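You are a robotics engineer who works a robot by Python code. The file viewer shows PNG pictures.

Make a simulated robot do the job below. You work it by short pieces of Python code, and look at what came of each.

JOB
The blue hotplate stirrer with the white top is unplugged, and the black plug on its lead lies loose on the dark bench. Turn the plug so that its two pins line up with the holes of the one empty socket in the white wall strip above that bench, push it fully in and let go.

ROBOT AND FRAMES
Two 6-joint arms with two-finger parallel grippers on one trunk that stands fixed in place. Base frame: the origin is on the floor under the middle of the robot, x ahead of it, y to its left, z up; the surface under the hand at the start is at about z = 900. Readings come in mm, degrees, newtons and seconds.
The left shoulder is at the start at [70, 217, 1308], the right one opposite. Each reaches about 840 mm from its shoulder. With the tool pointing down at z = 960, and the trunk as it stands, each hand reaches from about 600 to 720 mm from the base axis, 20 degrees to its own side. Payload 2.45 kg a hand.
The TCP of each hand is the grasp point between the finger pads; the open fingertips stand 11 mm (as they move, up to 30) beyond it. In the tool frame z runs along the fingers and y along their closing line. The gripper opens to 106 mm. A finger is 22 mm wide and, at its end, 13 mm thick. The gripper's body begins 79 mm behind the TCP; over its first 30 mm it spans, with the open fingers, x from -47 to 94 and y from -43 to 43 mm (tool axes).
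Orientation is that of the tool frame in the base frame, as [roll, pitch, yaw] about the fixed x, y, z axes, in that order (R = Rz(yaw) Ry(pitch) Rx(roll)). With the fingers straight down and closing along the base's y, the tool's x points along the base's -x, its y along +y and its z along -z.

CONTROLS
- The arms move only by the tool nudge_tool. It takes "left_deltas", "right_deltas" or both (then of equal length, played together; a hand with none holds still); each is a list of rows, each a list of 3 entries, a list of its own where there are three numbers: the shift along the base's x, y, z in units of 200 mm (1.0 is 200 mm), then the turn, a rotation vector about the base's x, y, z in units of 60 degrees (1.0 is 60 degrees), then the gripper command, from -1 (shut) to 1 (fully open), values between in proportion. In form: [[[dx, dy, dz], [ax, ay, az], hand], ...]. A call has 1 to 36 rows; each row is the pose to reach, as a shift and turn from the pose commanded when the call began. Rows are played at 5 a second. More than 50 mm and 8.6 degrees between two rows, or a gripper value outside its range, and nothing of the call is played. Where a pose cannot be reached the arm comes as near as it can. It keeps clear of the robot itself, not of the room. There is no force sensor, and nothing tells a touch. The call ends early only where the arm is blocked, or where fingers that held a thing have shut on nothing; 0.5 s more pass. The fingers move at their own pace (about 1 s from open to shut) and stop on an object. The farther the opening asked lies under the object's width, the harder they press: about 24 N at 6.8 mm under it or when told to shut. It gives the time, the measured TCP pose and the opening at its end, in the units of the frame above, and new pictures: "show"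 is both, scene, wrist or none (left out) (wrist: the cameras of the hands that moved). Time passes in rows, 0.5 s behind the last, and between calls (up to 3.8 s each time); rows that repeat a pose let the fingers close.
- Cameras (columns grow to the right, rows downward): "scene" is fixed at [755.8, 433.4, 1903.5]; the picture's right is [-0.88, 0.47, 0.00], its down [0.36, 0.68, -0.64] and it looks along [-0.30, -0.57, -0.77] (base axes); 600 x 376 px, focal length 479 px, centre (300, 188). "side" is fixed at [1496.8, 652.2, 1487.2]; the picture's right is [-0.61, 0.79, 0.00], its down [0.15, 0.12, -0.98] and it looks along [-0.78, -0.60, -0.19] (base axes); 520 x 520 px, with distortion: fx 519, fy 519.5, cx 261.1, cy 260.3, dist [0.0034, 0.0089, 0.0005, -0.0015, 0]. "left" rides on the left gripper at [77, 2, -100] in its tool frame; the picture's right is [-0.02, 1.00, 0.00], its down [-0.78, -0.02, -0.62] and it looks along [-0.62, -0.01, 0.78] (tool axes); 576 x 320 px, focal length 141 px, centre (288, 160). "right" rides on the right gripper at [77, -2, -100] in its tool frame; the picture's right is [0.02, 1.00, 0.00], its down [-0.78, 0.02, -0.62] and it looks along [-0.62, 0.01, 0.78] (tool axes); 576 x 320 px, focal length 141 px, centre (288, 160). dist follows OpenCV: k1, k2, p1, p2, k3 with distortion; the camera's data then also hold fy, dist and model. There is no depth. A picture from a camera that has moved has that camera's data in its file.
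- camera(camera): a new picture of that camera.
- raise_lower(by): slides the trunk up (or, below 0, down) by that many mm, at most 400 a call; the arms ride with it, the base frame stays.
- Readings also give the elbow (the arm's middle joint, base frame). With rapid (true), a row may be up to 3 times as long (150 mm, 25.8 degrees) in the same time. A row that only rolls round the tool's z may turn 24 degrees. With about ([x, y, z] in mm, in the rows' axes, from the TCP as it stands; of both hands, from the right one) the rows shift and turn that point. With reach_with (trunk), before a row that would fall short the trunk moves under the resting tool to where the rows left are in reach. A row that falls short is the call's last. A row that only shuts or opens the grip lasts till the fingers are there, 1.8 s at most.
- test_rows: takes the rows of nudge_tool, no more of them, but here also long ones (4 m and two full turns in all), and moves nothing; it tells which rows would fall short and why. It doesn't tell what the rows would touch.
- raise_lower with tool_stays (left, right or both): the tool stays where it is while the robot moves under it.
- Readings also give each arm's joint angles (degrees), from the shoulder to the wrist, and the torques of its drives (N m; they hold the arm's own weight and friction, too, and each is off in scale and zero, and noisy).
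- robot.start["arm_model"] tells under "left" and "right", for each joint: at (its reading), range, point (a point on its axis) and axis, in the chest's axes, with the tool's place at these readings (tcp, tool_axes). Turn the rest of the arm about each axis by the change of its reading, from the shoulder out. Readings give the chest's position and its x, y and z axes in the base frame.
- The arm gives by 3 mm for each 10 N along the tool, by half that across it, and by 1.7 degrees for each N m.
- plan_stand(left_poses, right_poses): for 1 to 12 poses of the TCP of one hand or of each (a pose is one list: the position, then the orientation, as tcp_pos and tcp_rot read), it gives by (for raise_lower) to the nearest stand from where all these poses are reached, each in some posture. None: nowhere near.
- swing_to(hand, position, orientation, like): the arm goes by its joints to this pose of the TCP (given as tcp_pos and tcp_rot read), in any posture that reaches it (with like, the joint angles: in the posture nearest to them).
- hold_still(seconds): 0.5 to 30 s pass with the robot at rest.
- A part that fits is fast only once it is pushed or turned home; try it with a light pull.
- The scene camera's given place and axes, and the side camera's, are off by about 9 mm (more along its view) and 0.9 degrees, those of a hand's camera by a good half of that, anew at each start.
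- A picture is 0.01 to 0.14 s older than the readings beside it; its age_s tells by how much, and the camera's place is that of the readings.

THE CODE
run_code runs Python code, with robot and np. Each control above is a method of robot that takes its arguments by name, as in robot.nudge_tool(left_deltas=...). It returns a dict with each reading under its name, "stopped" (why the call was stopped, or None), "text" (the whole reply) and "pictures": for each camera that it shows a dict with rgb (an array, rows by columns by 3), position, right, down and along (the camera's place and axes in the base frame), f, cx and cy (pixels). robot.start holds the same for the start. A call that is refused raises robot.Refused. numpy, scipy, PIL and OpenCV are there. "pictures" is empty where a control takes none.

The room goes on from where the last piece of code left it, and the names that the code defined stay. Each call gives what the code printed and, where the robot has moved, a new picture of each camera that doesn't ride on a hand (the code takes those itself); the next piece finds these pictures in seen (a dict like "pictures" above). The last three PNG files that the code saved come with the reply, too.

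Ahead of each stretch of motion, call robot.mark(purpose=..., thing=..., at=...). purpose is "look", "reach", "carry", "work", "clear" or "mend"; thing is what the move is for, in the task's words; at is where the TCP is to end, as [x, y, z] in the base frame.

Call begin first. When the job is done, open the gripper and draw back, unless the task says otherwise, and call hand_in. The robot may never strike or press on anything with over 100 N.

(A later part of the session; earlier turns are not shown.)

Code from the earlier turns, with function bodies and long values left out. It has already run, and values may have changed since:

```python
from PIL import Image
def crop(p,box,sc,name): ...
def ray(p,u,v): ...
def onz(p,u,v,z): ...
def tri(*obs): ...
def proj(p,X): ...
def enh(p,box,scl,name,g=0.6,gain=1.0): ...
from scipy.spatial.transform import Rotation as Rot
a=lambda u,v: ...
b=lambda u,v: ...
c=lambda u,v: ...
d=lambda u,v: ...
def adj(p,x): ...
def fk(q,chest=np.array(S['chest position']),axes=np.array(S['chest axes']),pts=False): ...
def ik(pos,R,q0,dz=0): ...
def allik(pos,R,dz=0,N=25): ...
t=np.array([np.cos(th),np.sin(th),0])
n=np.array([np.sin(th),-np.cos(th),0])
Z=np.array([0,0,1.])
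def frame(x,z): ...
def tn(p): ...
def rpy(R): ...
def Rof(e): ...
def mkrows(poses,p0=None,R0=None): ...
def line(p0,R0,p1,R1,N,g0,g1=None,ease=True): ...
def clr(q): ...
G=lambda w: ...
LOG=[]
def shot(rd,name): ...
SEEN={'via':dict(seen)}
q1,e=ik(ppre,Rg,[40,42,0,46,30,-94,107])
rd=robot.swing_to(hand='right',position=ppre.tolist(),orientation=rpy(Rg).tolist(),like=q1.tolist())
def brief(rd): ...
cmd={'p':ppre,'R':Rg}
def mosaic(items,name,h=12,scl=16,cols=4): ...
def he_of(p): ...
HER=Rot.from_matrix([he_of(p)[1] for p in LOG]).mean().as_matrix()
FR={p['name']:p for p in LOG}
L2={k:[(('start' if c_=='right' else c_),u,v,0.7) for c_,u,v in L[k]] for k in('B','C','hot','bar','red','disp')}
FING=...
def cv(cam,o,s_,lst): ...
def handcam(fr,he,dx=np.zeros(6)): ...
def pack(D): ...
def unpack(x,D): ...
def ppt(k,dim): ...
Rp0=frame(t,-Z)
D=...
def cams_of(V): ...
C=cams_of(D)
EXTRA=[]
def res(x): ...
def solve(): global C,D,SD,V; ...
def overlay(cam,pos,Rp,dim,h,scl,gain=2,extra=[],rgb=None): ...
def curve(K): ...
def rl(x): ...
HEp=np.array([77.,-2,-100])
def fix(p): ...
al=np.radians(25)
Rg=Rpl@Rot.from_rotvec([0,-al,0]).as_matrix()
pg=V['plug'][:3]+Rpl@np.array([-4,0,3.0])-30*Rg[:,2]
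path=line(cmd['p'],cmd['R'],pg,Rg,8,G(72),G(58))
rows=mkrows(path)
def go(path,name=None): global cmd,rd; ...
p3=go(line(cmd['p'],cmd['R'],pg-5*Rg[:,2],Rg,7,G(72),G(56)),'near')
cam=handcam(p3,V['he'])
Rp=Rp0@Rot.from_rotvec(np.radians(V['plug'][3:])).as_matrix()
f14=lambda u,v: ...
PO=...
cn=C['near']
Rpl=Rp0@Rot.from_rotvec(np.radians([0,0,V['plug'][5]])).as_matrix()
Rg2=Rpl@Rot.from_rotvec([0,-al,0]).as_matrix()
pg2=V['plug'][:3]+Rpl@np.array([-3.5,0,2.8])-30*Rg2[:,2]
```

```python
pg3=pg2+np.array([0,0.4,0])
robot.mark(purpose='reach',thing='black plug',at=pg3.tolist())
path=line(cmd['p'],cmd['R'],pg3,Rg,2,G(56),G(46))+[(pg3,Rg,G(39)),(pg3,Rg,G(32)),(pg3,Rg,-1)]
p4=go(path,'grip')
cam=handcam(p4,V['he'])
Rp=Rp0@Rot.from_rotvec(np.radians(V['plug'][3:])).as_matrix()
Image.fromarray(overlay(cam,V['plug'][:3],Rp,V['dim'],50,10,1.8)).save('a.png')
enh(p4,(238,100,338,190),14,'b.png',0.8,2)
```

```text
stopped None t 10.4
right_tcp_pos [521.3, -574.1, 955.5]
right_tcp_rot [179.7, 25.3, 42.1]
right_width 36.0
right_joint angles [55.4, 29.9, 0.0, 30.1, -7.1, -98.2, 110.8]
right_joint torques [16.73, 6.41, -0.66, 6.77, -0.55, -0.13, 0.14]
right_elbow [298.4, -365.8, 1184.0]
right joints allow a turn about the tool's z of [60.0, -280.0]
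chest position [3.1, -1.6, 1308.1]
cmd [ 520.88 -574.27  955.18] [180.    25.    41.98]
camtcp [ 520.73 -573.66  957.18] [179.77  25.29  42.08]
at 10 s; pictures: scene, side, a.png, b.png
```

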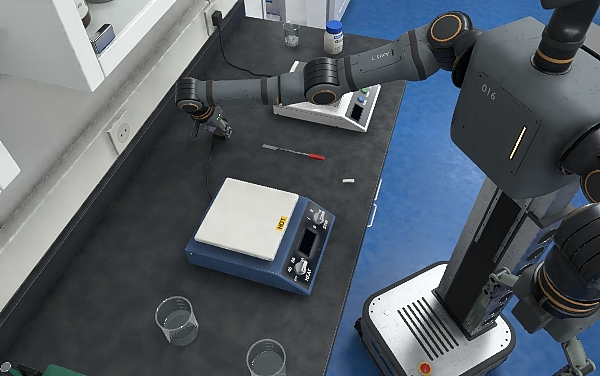

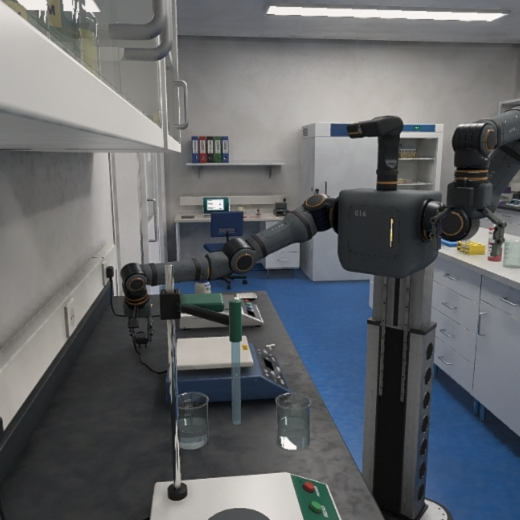

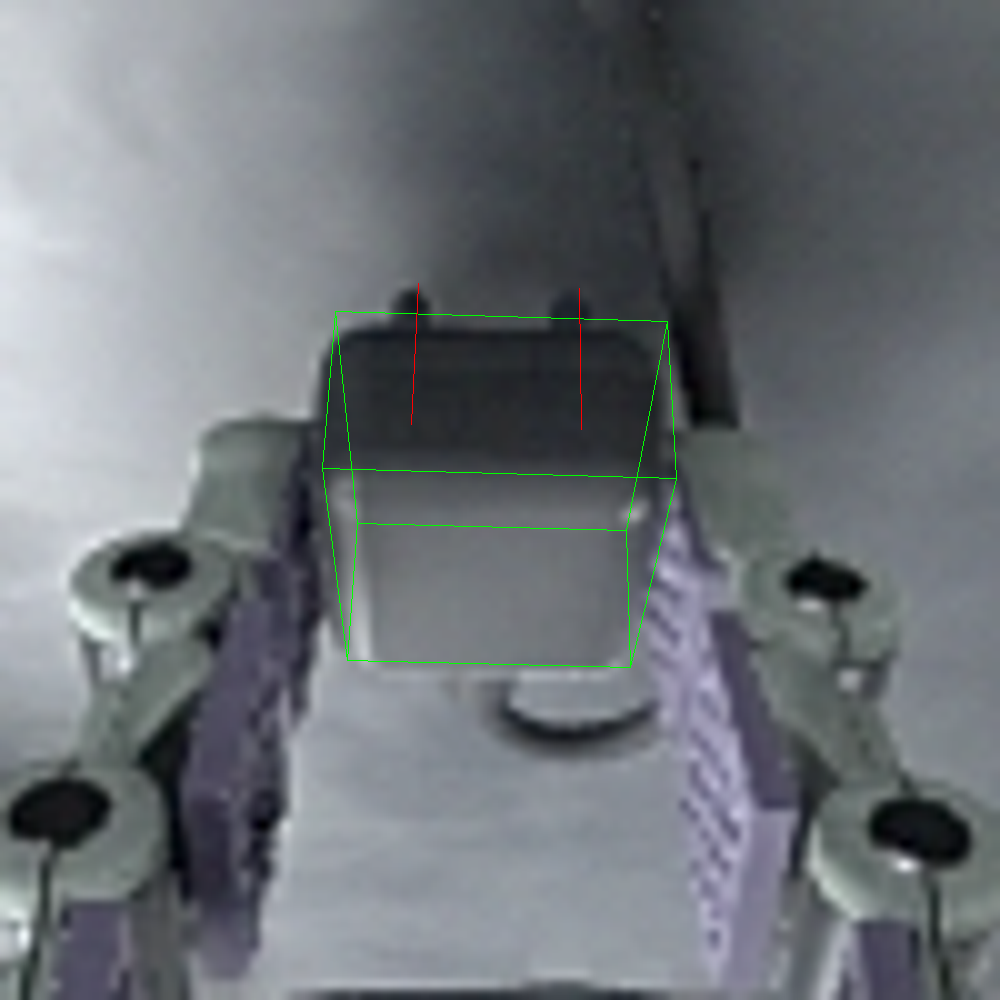

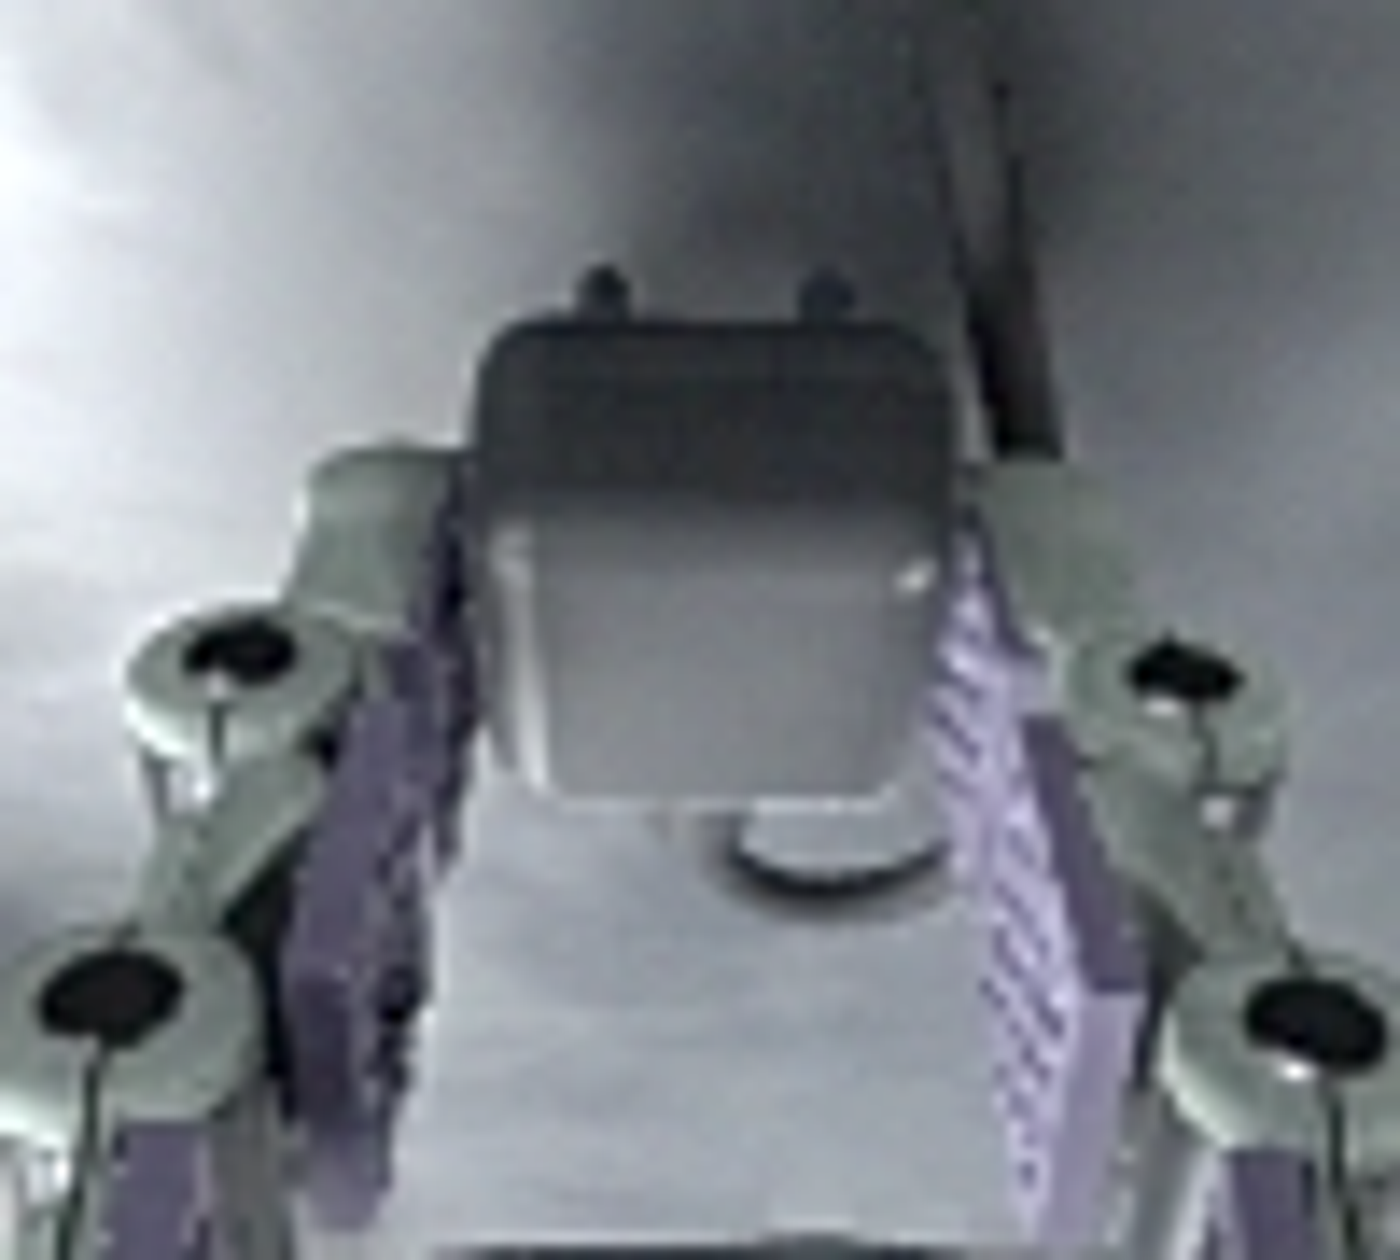

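```python
SEEN['grip']=dict(seen)
cT=np.array([2.,0,25.5]);RT=Rot.from_rotvec([0,np.radians(25),0]).as_matrix()
sock=(V['L_h1']+V['L_h2'])/2
Rps=frame(Z,n);Ri=Rps@RT.T
tipT=cT+RT@np.array([0.5,0,30])
ppi=sock-35*n-Ri@tipT
print(tn(ppi),rpy(Ri))
N=24;rv=Rot.from_matrix(Ri@cmd['R'].T).as_rotvec();print(np.degrees(np.linalg.norm(rv)))
B=[cmd['p'],cmd['p']+90*Z,ppi-70*n,ppi];path=[]
for i in range(1,N+1):
    s_=i/N;s_=0.4*s_+0.6*(3*s_**2-2*s_**3)
    p=(1-s_)**3*B[0]+3*s_*(1-s_)**2*B[1]+3*s_**2*(1-s_)*B[2]+s_**3*B[3]
    u=np.clip((i-1.5)/(N-2),0,1);u=0.5*u+0.5*(3*u*u-2*u**3)
    path.append((p,Rot.from_rotvec(rv*u).as_matrix()@cmd['R'],-1))
q=np.array(rd['right_joint angles'])
for p,R,_ in path:
    q,e=ik(p,R,q);print(q.round(),round(e,1),'tip',tn(p+R@tipT).round(),'cam',tn(p+R@[100,0,-90]).round(),'wr',tn(p-217*R[:,2]).round())
print(robot.test_rows(right_deltas=mkrows(path))['text'])
```

```text
[ 147.55  843.27 1076.63] [180.  -65.  -44.8]
118.156954903491
[ 57.  30.   0.  28.  -8. -98. 111.] 0.0 tip [-49. 774. 906.] cam [  88.  781. 1000.] wr [  51.  779. 1157.]
[  56.   30.    0.   32.   -6. -100.  111.] 0.0 tip [-47. 774. 913.] cam [  88.  783. 1008.] wr [  49.  778. 1165.]
[  52.   31.    0.   39.   -3. -102.  114.] 0.0 tip [-43. 776. 920.] cam [  89.  785. 1020.] wr [  45.  774. 1176.]
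[  50.   33.    0.   45.    1. -104.  117.] 0.0 tip [-38. 778. 929.] cam [  90.  788. 1034.] wr [  40.  768. 1187.]
[  47.   34.    0.   50.    5. -105.  122.] 0.0 tip [-31. 781. 938.] cam [  91.  791. 1050.] wr [  36.  762. 1199.]
[  45.   35.    0.   55.    8. -105.  127.] 0.0 tip [-21. 784. 947.] cam [  94.  794. 1066.] wr [  34.  754. 1210.]
[  43.   36.    0.   60.   12. -105.  132.] 0.0 tip [-10. 788. 957.] cam [  98.  797. 1082.] wr [  32.  745. 1220.]
[  41.   37.    0.   65.   15. -104.  138.] 0.0 tip [  3. 792. 967.] cam [ 103.  799. 1099.] wr [  33.  735. 1229.]
[  39.   37.    0.   69.   17. -103.  145.] 0.0 tip [ 17. 796. 977.] cam [ 109.  801. 1115.] wr [  35.  724. 1237.]
[  37.   38.    0.   73.   18. -100.  151.] 0.0 tip [ 33. 802. 987.] cam [ 116.  803. 1131.] wr [  40.  713. 1242.]
[ 36.  37.   0.  76.  19. -98. 158.] 0.0 tip [ 49. 807. 997.] cam [ 122.  803. 1146.] wr [  46.  702. 1245.]
[ 35.  37.   0.  79.  18. -95. 164.] 0.0 tip [  65.  814. 1006.] cam [ 129.  804. 1159.] wr [  53.  691. 1246.]
[ 34.  35.   0.  81.  16. -92. 171.] 0.0 tip [  81.  821. 1015.] cam [ 135.  804. 1171.] wr [  62.  680. 1245.]
[ 36.  33.   0.  80.  13. -90. 172.] 12.9 tip [  96.  828. 1024.] cam [ 141.  803. 1181.] wr [  72.  670. 1241.]
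[ 38.  31.   0.  78.  10. -87. 172.] 30.1 tip [ 109.  835. 1031.] cam [ 146.  803. 1190.] wr [  83.  661. 1236.]
[ 39.  30.   0.  76.   9. -84. 172.] 47.1 tip [ 121.  843. 1038.] cam [ 150.  802. 1196.] wr [  93.  654. 1229.]
[ 40.  29.   0.  74.   8. -80. 172.] 63.5 tip [ 130.  851. 1045.] cam [ 153.  801. 1201.] wr [ 104.  649. 1221.]
[ 41.  29.   0.  72.  10. -75. 172.] 79.0 tip [ 138.  859. 1050.] cam [ 155.  801. 1205.] wr [ 113.  645. 1213.]
[ 41.  30.   0.  70.  12. -70. 172.] 93.0 tip [ 143.  867. 1055.] cam [ 155.  801. 1207.] wr [ 122.  642. 1204.]
[ 41.  31.   0.  67.  17. -63. 172.] 105.0 tip [ 146.  874. 1059.] cam [ 154.  801. 1208.] wr [ 130.  641. 1194.]
[ 40.  32.   0.  64.  22. -55. 172.] 114.6 tip [ 148.  881. 1063.] cam [ 153.  801. 1207.] wr [ 137.  642. 1186.]
[ 39.  33.   0.  62.  28. -46. 172.] 121.5 tip [ 149.  888. 1065.] cam [ 151.  801. 1207.] wr [ 142.  643. 1178.]
[ 37.  34.   0.  60.  33. -36. 172.] 126.0 tip [ 148.  893. 1067.] cam [ 149.  802. 1206.] wr [ 146.  644. 1171.]
[ 36.  33.   0.  58.  35. -32. 172.] 126.6 tip [ 148.  897. 1068.] cam [ 148.  804. 1205.] wr [ 148.  647. 1168.]
right hand would fall short: row 14, 15, 16, 17, 18, 19, 20, 21, 22, 23, 24 (row 14: joint 6 at its end (1 is at the shoulder); short by 9.0 mm and 4.0 degrees; another posture of the arm reaches the last pose; with reach_with the robot looks for a place from which the rows are in reach)
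at 10 s; pictures: scene, side
```

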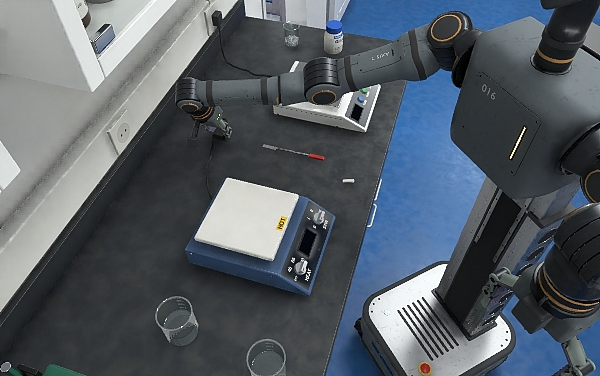

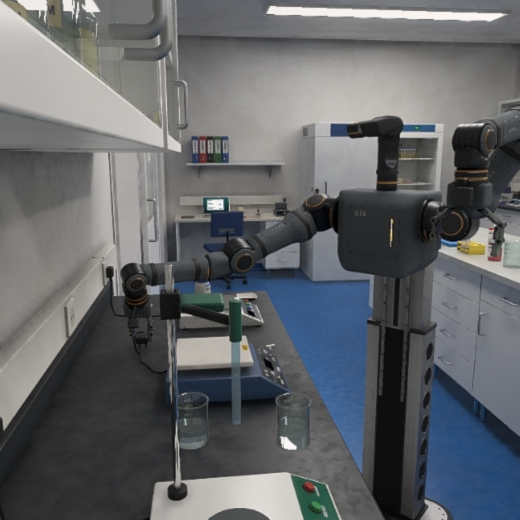

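```python
for dz in(0,-40,60):
    for dd in(0,60):print(dz,dd,allik(ppi+dd*n,Ri,dz))
qa=np.array(rd['right_joint angles'])
ql,_=ik(cmd['p']+50*Z,cmd['R'],qa)
for qe in allik(ppi,Ri):
    print(qe);tot=0;Rl=cmd['R']
    for s_ in np.linspace(0,1,13):
        q=ql+(qe-ql)*s_;p,R=fk(q);tot+=np.degrees(Rot.from_matrix(R@Rl.T).magnitude());Rl=R
        print('  ',q.round(),'tip',tn(p+R@tipT).round(),'cam',tn(p+R@[100,0,-90]).round(),'z',tn(R[:,2]),round(tot))
```

```text
0 0 [array([  33.73,   19.02,    0.  ,   74.59,  -25.96,  -58.5 , -135.08])]
0 60 [array([  46.12,   20.1 ,    0.  ,   53.41,  -27.17,  -48.13, -134.47]), array([ 46.09,  20.12,   0.  ,  53.43, 152.85,  48.13,  45.53])]
-40 0 [array([  36.32,   19.85,    0.  ,   77.69,  -23.53,  -63.11, -138.82])]
-40 60 [array([  47.9 ,   20.84,    0.  ,   57.43,  -24.19,  -52.86, -138.75]), array([ 47.88,  20.86,   0.  ,  57.45, 155.83,  52.86,  41.25])]
60 0 [array([  31.44,   17.45,    0.  ,   67.67,  -31.02,  -51.06, -128.49]), array([ 31.41,  17.47,   0.  ,  67.68, 149.  ,  51.06,  51.51])]
60 60 [array([  45.83,   18.66,    0.  ,   43.55,  -34.5 ,  -39.94, -125.72]), array([ 45.8 ,  18.67,   0.  ,  43.58, 145.52,  39.93,  54.27])]
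[  33.73   19.02    0.     74.59  -25.96  -58.5  -135.08]
   [  56.   31.    0.   37.   -7. -106.  109.] tip [-49. 774. 951.] cam [  88.  781. 1044.] z [-0.42 -0.02 -0.91] 0
   [  54.   30.    0.   40.   -9. -102.   88.] tip [-40. 788. 949.] cam [  93.  751. 1041.] z [-0.43  0.08 -0.9 ] 22
   [ 53.  29.   0.  43. -10. -98.  68.] tip [-30. 803. 950.] cam [  85.  724. 1039.] z [-0.42  0.18 -0.89] 44
   [ 51.  28.   0.  46. -12. -94.  48.] tip [-21. 817. 952.] cam [  66.  706. 1039.] z [-0.41  0.28 -0.87] 66
   [ 49.  27.   0.  49. -13. -90.  27.] tip [-11. 832. 957.] cam [  41.  700. 1042.] z [-0.39  0.38 -0.84] 88
   [ 47.  26.   0.  53. -15. -86.   7.] tip [ -0. 847. 964.] cam [  17.  707. 1051.] z [-0.36  0.47 -0.81] 110
   [ 45.  25.   0.  56. -16. -82. -13.] tip [ 14. 861. 973.] cam [  -1.  725. 1066.] z [-0.32  0.56 -0.77] 132
   [ 43.  24.   0.  59. -18. -78. -34.] tip [ 30. 875. 986.] cam [  -8.  749. 1087.] z [-0.28  0.63 -0.72] 154
   [ 41.  23.   0.  62. -20. -74. -54.] tip [  49.  887. 1000.] cam [  -0.  776. 1113.] z [-0.23  0.71 -0.67] 176
   [ 39.  22.   0.  65. -21. -70. -74.] tip [  71.  895. 1016.] cam [  21.  798. 1141.] z [-0.18  0.77 -0.61] 198
   [ 38.  21.   0.  68. -23. -66. -94.] tip [  96.  900. 1033.] cam [  56.  812. 1168.] z [-0.12  0.82 -0.55] 219
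   [  36.   20.    0.   71.  -24.  -62. -115.] tip [ 121.  901. 1051.] cam [ 100.  814. 1190.] z [-0.06  0.87 -0.49] 241
   [  34.   19.    0.   75.  -26.  -59. -135.] tip [ 148.  897. 1068.] cam [ 148.  804. 1205.] z [ 0.    0.91 -0.42] 263
at 10 s; pictures: none, as the robot has not moved
```

```python
qe=allik(ppi,Ri)[0];qs,_=ik(cmd['p'],cmd['R'],qa)
N=36
wts=np.array([0,0.25,0.6,0.9]+[1]*29+[0.9,0.6,0.25]);us=np.cumsum(wts)/wts.sum()
tip0=cmd['p']+cmd['R']@tipT;tip1=ppi+Ri@tipT
B=[tip0,tip0+80*Z,tip1-40*n-50*t-25*Z,tip1];path=[]
for i in range(1,N+1):
    s_=i/N;s_=0.75*s_+0.25*(3*s_**2-2*s_**3)
    tp=(1-s_)**3*B[0]+3*s_*(1-s_)**2*B[1]+3*s_**2*(1-s_)*B[2]+s_**3*B[3]
    R=Rot.from_matrix(fk(qs+(qe-qs)*us[i-1])[1]).as_matrix()
    path.append((tp-R@tipT,R,-1))
path[-1]=(ppi,Ri,-1)
q=qs;Rl=cmd['R'];ok=True
for p,R,_ in path:
    q,e=ik(p,R,q);st=np.degrees(Rot.from_matrix(R@Rl.T).magnitude());Rl=R;ok&=e<.1 and st<8.55
    print(q.round(),round(e,1),round(st,1),'tip',tn(p+R@tipT).round(),'cam',tn(p+R@[100,0,-90]).round())
tx=robot.test_rows(right_deltas=mkrows(path))['text'];print(tx,ok)
if ok and 'every row' in tx:
    robot.mark(purpose='carry',thing='black plug',at=ppi.tolist())
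    p5=go(path,'front')
    enh(p5,(0,0,576,320),2.5,'a.png',0.9,1)
    enh(p5,(228,70,348,180),11,'b.png',0.7,1)
```

```text
[ 58.  30.   0.  27.  -8. -98. 111.] 0.0 0.0 tip [-49. 774. 906.] cam [  88.  782. 1000.]
[ 56.  30.   0.  31.  -7. -99. 109.] 0.0 2.0 tip [-48. 774. 912.] cam [  89.  778. 1005.]
[  54.   30.    0.   35.   -7. -101.  104.] 0.0 4.9 tip [-47. 775. 917.] cam [  90.  768. 1010.]
[  51.   30.    0.   41.   -6. -102.   97.] 0.0 7.3 tip [-45. 776. 923.] cam [  90.  754. 1016.]
[  49.   31.    0.   46.   -6. -103.   89.] 0.0 8.1 tip [-43. 777. 929.] cam [  89.  738. 1021.]
[  47.   31.    0.   49.   -6. -103.   82.] 0.0 8.1 tip [-41. 779. 934.] cam [  86.  724. 1026.]
[  46.   31.    0.   53.   -6. -103.   74.] 0.0 8.1 tip [-37. 780. 940.] cam [  83.  711. 1031.]
[  44.   30.    0.   56.   -6. -103.   67.] 0.0 8.2 tip [-34. 783. 947.] cam [  78.  699. 1036.]
[  44.   30.    0.   58.   -7. -103.   59.] 0.0 8.2 tip [-29. 785. 953.] cam [  72.  689. 1042.]
[  43.   30.    0.   60.   -7. -102.   51.] 0.0 8.2 tip [-24. 788. 959.] cam [  66.  680. 1047.]
[  42.   29.    0.   62.   -8. -101.   43.] 0.0 8.2 tip [-19. 791. 965.] cam [  59.  674. 1052.]
[  42.   29.    0.   64.   -9. -101.   36.] 0.0 8.2 tip [-13. 795. 971.] cam [  52.  669. 1058.]
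[  42.   28.    0.   65.  -10. -100.   28.] 0.0 8.2 tip [ -7. 798. 977.] cam [  46.  667. 1063.]
[ 42.  27.   0.  66. -11. -99.  20.] 0.0 8.2 tip [  0. 802. 983.] cam [  39.  666. 1070.]
[ 42.  26.   0.  67. -13. -98.  12.] 0.0 8.2 tip [  7. 807. 989.] cam [  33.  668. 1076.]
[ 41.  26.   0.  68. -14. -96.   5.] 0.0 8.2 tip [ 15. 811. 994.] cam [  28.  671. 1083.]
[ 41.  25.   0.  69. -15. -95.  -3.] 0.0 8.1 tip [  23.  816. 1000.] cam [  23.  676. 1090.]
[ 41.  24.   0.  70. -16. -94. -11.] 0.0 8.1 tip [  31.  820. 1005.] cam [  20.  683. 1097.]
[ 41.  23.   0.  70. -17. -92. -18.] 0.0 8.1 tip [  39.  825. 1011.] cam [  17.  691. 1105.]
[ 41.  22.   0.  71. -18. -91. -26.] 0.0 8.1 tip [  47.  830. 1016.] cam [  17.  700. 1113.]
[ 41.  21.   0.  71. -19. -89. -34.] 0.0 8.1 tip [  55.  835. 1021.] cam [  17.  710. 1122.]
[ 41.  21.   0.  72. -20. -87. -41.] 0.0 8.1 tip [  63.  840. 1025.] cam [  19.  720. 1130.]
[ 40.  20.   0.  72. -21. -85. -49.] 0.0 8.1 tip [  71.  846. 1030.] cam [  23.  730. 1139.]
[ 40.  19.   0.  73. -22. -83. -56.] 0.0 8.1 tip [  79.  850. 1034.] cam [  28.  741. 1148.]
[ 39.  19.   0.  73. -23. -81. -64.] 0.0 8.1 tip [  87.  855. 1038.] cam [  35.  751. 1156.]
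[ 39.  19.   0.  73. -23. -79. -71.] 0.0 8.1 tip [  94.  860. 1042.] cam [  42.  761. 1164.]
[ 38.  18.   0.  74. -24. -77. -79.] 0.0 8.1 tip [ 102.  865. 1046.] cam [  51.  770. 1172.]
[ 38.  18.   0.  74. -24. -75. -86.] 0.0 8.0 tip [ 108.  869. 1049.] cam [  62.  778. 1180.]
[ 37.  18.   0.  74. -25. -73. -94.] 0.0 8.0 tip [ 115.  874. 1052.] cam [  73.  785. 1186.]
[  36.   18.    0.   75.  -25.  -70. -101.] 0.0 8.0 tip [ 121.  878. 1055.] cam [  84.  791. 1192.]
[  36.   18.    0.   75.  -25.  -68. -108.] 0.0 8.0 tip [ 126.  882. 1058.] cam [  97.  796. 1197.]
[  35.   18.    0.   75.  -25.  -66. -115.] 0.0 8.0 tip [ 132.  885. 1060.] cam [ 109.  799. 1200.]
[  34.   19.    0.   76.  -25.  -63. -123.] 0.0 8.0 tip [ 136.  889. 1063.] cam [ 122.  801. 1202.]
[  33.   19.    0.   76.  -25.  -61. -129.] 0.0 7.2 tip [ 140.  892. 1065.] cam [ 133.  801. 1204.]
[  33.   19.    0.   75.  -26.  -59. -133.] 0.0 4.8 tip [ 144.  895. 1067.] cam [ 142.  802. 1204.]
[  34.   19.    0.   75.  -26.  -59. -135.] 0.0 2.0 tip [ 148.  897. 1068.] cam [ 148.  804. 1205.]
right hand would fall short: row 26 (row 26: the arm is stretched; short by 6.0 mm and 278.0 degrees; another posture of the arm reaches the last pose; with reach_with the robot looks for a place from which the rows are in reach) True
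at 10 s; pictures: scene, side
```

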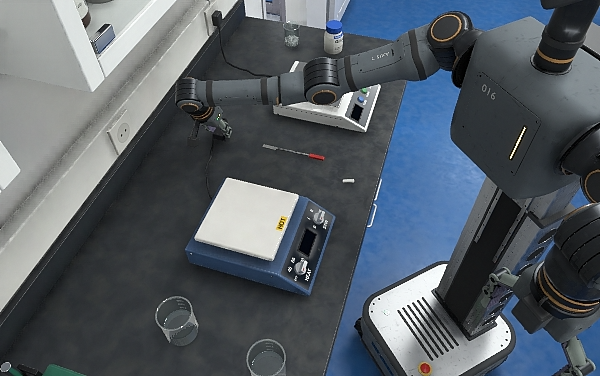

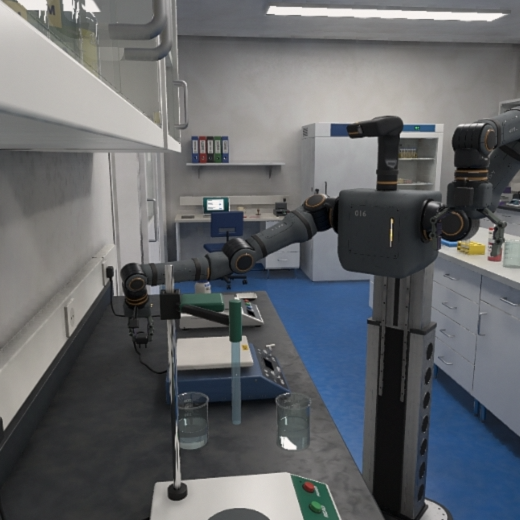

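```python
def mkrows(poses,p0=None,R0=None):
    p0=cmd['p'] if p0 is None else p0;R0=cmd['R'] if R0 is None else R0;out=[];last=np.zeros(3)
    for p,R,g in poses:
        v=np.degrees(Rot.from_matrix(R@R0.T).as_rotvec());m=np.linalg.norm(v)
        if m>1:
            v2=v*(m-360)/m
            if np.linalg.norm(v2-last)<np.linalg.norm(v-last):v=v2
        last=v;out.append([((p-p0)/200).tolist(),(v/60).tolist(),float(g)])
    return out
rows=mkrows(path);print(np.linalg.norm(np.diff([r_[1] for r_ in rows],axis=0),axis=1)*60)
tx=robot.test_rows(right_deltas=rows)['text'];print(tx)
if 'every row' in tx:
    robot.mark(purpose='carry',thing='black plug',at=ppi.tolist())
    try:
        p5=go(path,'front')
        enh(p5,(0,0,576,320),2.5,'a.png',0.9,1)
        enh(p5,(228,70,348,180),11,'b.png',0.7,1)
    except robot.Refused as e:print('refused',e)
```

```text
[ 2.03  4.87  7.32  8.14  8.14  8.15  8.16  8.16  8.17  8.17  8.18  8.19
  8.2   8.21  8.23  8.25  8.29  8.33  8.39  8.46  8.56  8.69  8.85  9.05
  9.3   9.61  9.99 10.45 11.   11.66 12.43 13.32 12.85  9.07  3.91]
every row is in reach
stopped None t 18.2
right_tcp_pos [701.7, -489.3, 1075.9]
right_tcp_rot [-179.9, -65.0, -45.0]
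right_width 36.6
right_joint angles [33.1, 19.3, 0.0, 75.9, -25.5, -59.1, -135.2]
right_joint torques [18.3, 5.22, -0.54, 8.3, -1.13, 1.14, 0.09]
right_elbow [247.5, -314.9, 1090.1]
right joints allow a turn about the tool's z of [300.0, -30.0]
chest position [3.8, -0.0, 1307.8]
cmd [ 702.33 -489.5  1076.63] [180.  -65.  -44.8]
camtcp [ 702.17 -488.94 1078.15] [-180.    -64.8   -44.76]
at 18 s; pictures: scene, side, a.png, b.png
```

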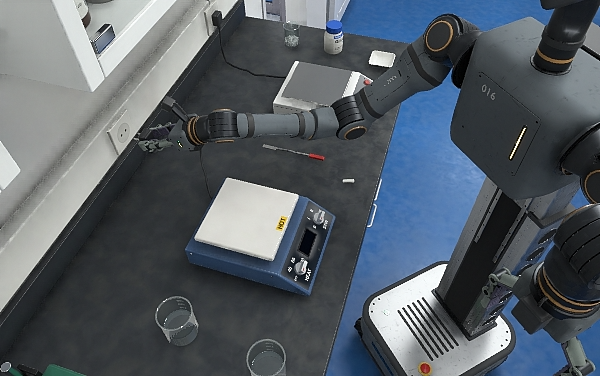

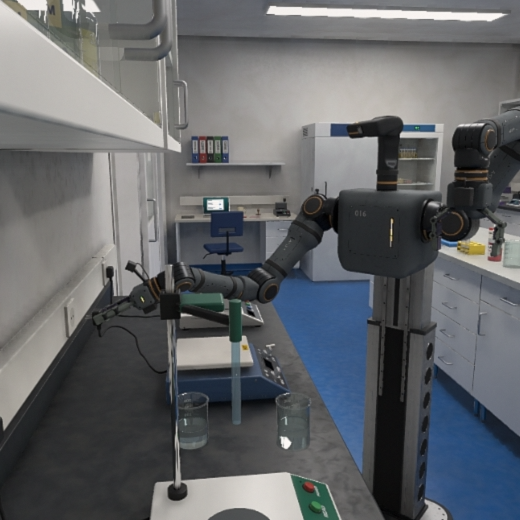

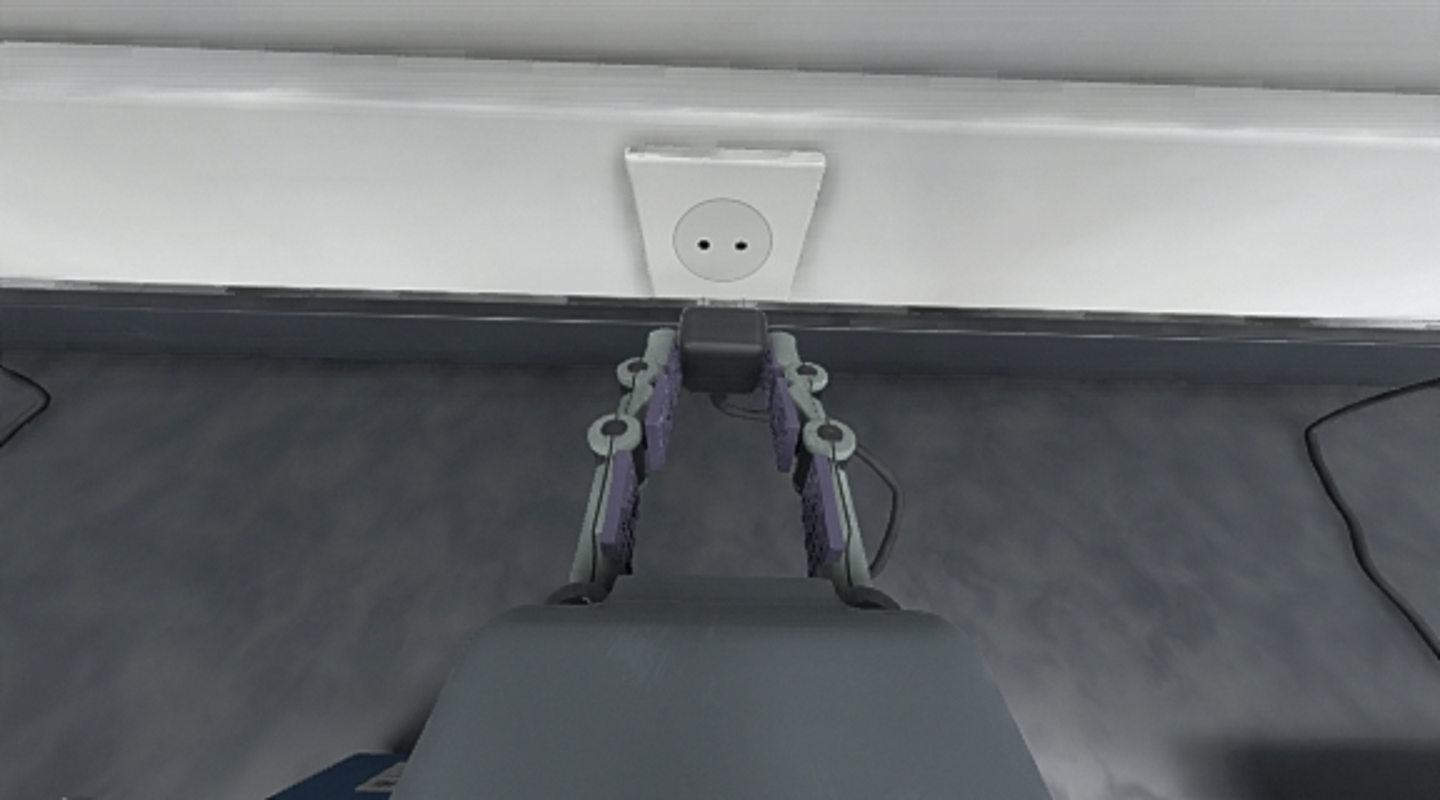

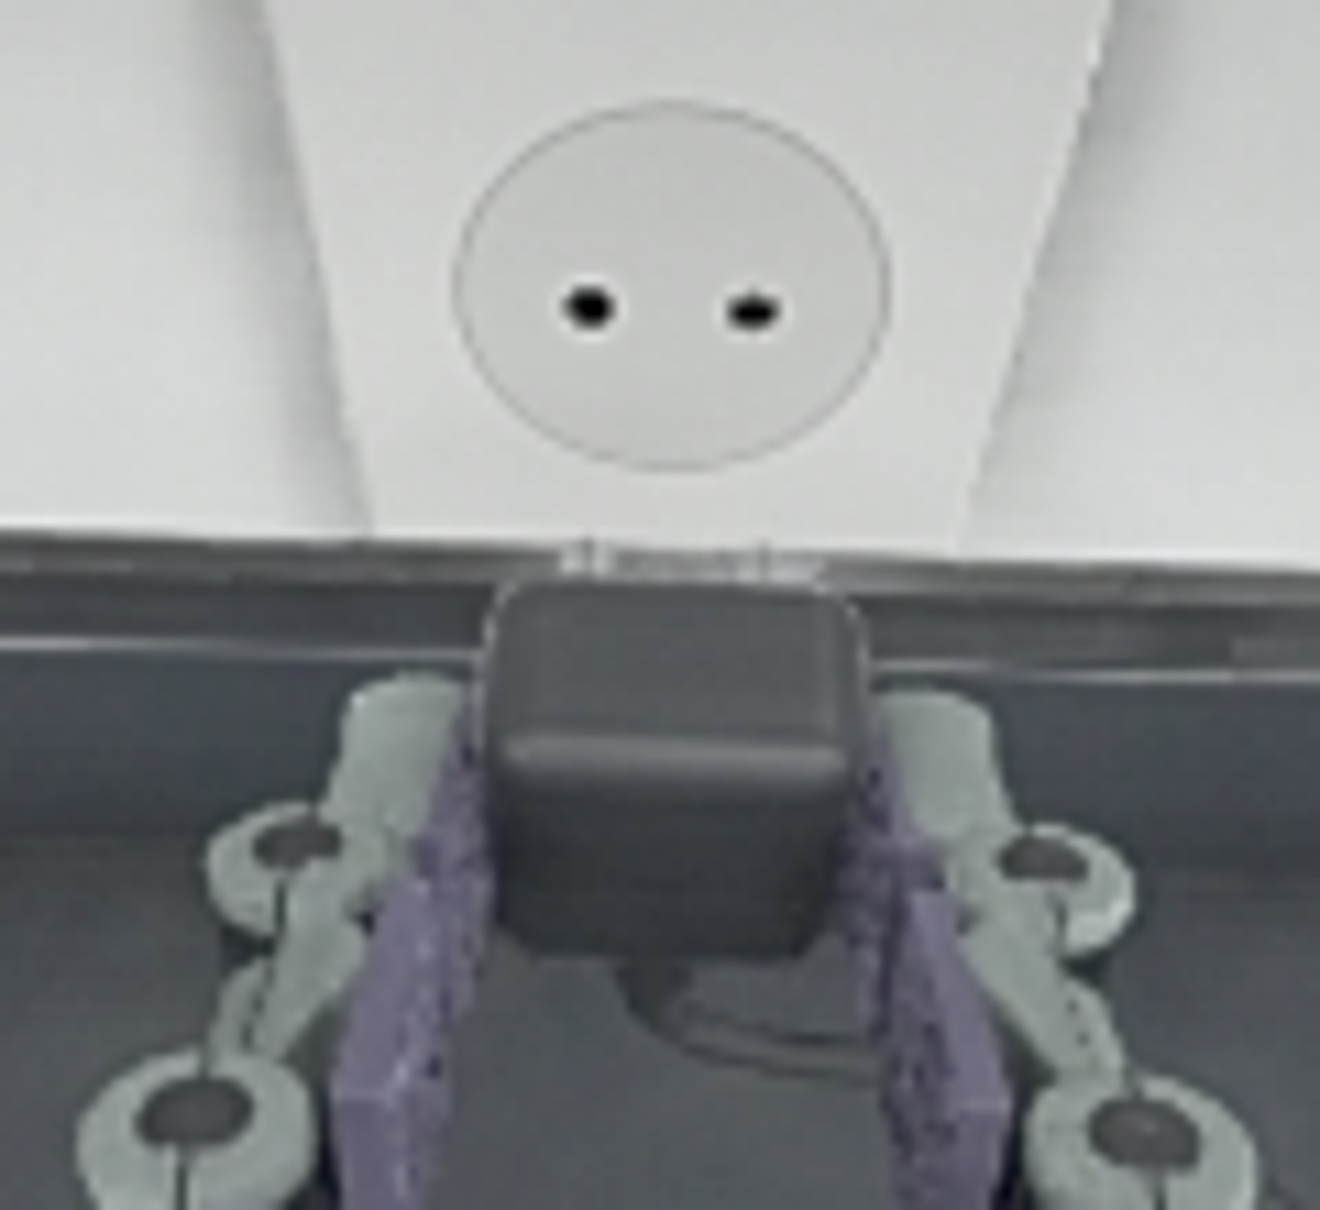

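```python
SEEN['front']=dict(seen)
def blob(p,u,v,r=4):
    g_=np.asarray(p['rgb']).astype(float).mean(2);u0,v0=int(u)-r,int(v)-r;w=g_[v0:v0+2*r+1,u0:u0+2*r+1]
    w=np.clip(np.median(w)-w-15,0,None);yy,xx=np.mgrid[:2*r+1,:2*r+1]
    return (u0+.5+(w*xx).sum()/w.sum(),v0+.5+(w*yy).sum()/w.sum())
hL=blob(p5,228+590/11,70+307/11);hR=blob(p5,228+752/11,70+311/11);print(hL,hR)
cam=handcam(p5,V['he']);print(proj(cam,V['L_h2']),proj(cam,V['L_h1']))
# use mean of both pose readings
for p in LOG:
    fix(p);p['tcp']=(p['tcp']+p['tcp_read'])/2;p['R']=Rot.from_matrix([p['R'],p['R_read']]).mean().as_matrix()
L2['h2'].append(('front',*hL,.2));L2['h1'].append(('front',*hR,.2));D['f_front']=np.zeros(6)
EXTRA[:]=[lambda V,C:[[(V['L_h1'][2]-V['L_h2'][2])/.05,((V['L_h1']-V['L_h2'])@n)/.1]]]
ss=solve()
for k in('he','plug','dim','f_front','L_h1','L_h2','L_tip'):print(k,V[k],'+-',SD[k])
print(tn(V['L_h1']),tn(V['L_h2']))
# lower edge of the strip
g_=p5['rgb'].astype(float).mean(2);pts=[]
for u in list(range(4,250,4))+list(range(330,574,4)):
    v0=int(112+u*(128-112)/576);col=g_[v0-6:v0+5,u];top=np.median(col[:3]);thr=top-45
    i=np.argmax(col<thr);pts.append((u+.5,v0-6+.5+i-1+(col[i-1]-thr)/(col[i-1]-col[i])))
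pts=np.array(pts);cf=np.polyfit(pts[:,0],pts[:,1],1);print(cf,np.std(np.polyval(cf,pts[:,0])-pts[:,1]))
for nm,(A_,B_) in {'low':((0,np.polyval(cf,0)),(576,np.polyval(cf,576))),'top':((0,41/2.5),(576,94/2.5)),'upstand':((0,305/2.5),(576,343/2.5))}.items():
    nn=np.cross(ray(C['front'],*A_)[1],ray(C['front'],*B_)[1]);dd=np.cross(nn,Z);print(nm,np.degrees(np.arctan(dd[1]/dd[0])))
i1=enh(p4,(258,112,320,166),13,'a.png',0.8,2);i2=enh(p5,(258,112,320,166),13,'a.png',0.7,1.3)
Image.fromarray(np.hstack([np.asarray(i1),np.asarray(i2)])).save('a.png')
cf_=C['front'];pc=cf_['tcp']+cf_['R']@cT
ims=[overlay(C[k],pc,cf_['R']@RT,V['dim'],28,14,1.5,extra=[V['L_h1'],V['L_h2']],rgb=seen[k]['rgb']) for k in('side','scene')]
Image.fromarray(np.hstack(ims)).save('b.png')
enh(seen['side'],(62,298,118,342),22,'c.png',0.8,1.3)
```

```text
(np.float64(281.60766319772944), np.float64(97.96773888363292)) (np.float64(296.44552271724746), np.float64(98.39258932509925))
[282.16  99.33] [297.31  99.88]
cost 45.07482523773368 279
he [ 4.41 -0.32 -5.21  0.28 -0.29 -0.34] +- [0.69 0.33 1.06 0.1  0.15 0.1 ]
plug [ 514.52 -580.61  931.02   -0.4    -0.87    2.9 ] +- [0.59 0.65 0.83 0.62 1.25 0.63]
dim [37.4  33.18 19.13  0.89 20.77] +- [0.98 0.48 0.67 1.65 1.51]
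f_front [-0.03  0.03 -0.03  0.    0.   -0.  ] +- [0.39 0.39 0.39 0.12 0.12 0.12]
L_h1 [ 759.26 -558.68 1068.69] +- [0.84 0.89 1.04]
L_h2 [ 772.66 -545.19 1068.69] +- [0.91 0.82 1.04]
L_tip [ 418.24 -502.72  903.  ] +- [0.87 0.66 1.17]
[ 138.57  932.41 1068.69] [ 157.6   932.42 1068.69]
[  0.03 111.31] 0.1199020376829937
low 45.010905826224416
top 45.022223559272526
upstand 45.1777984246773
at 18 s; pictures: a.png, b.png, c.png
```

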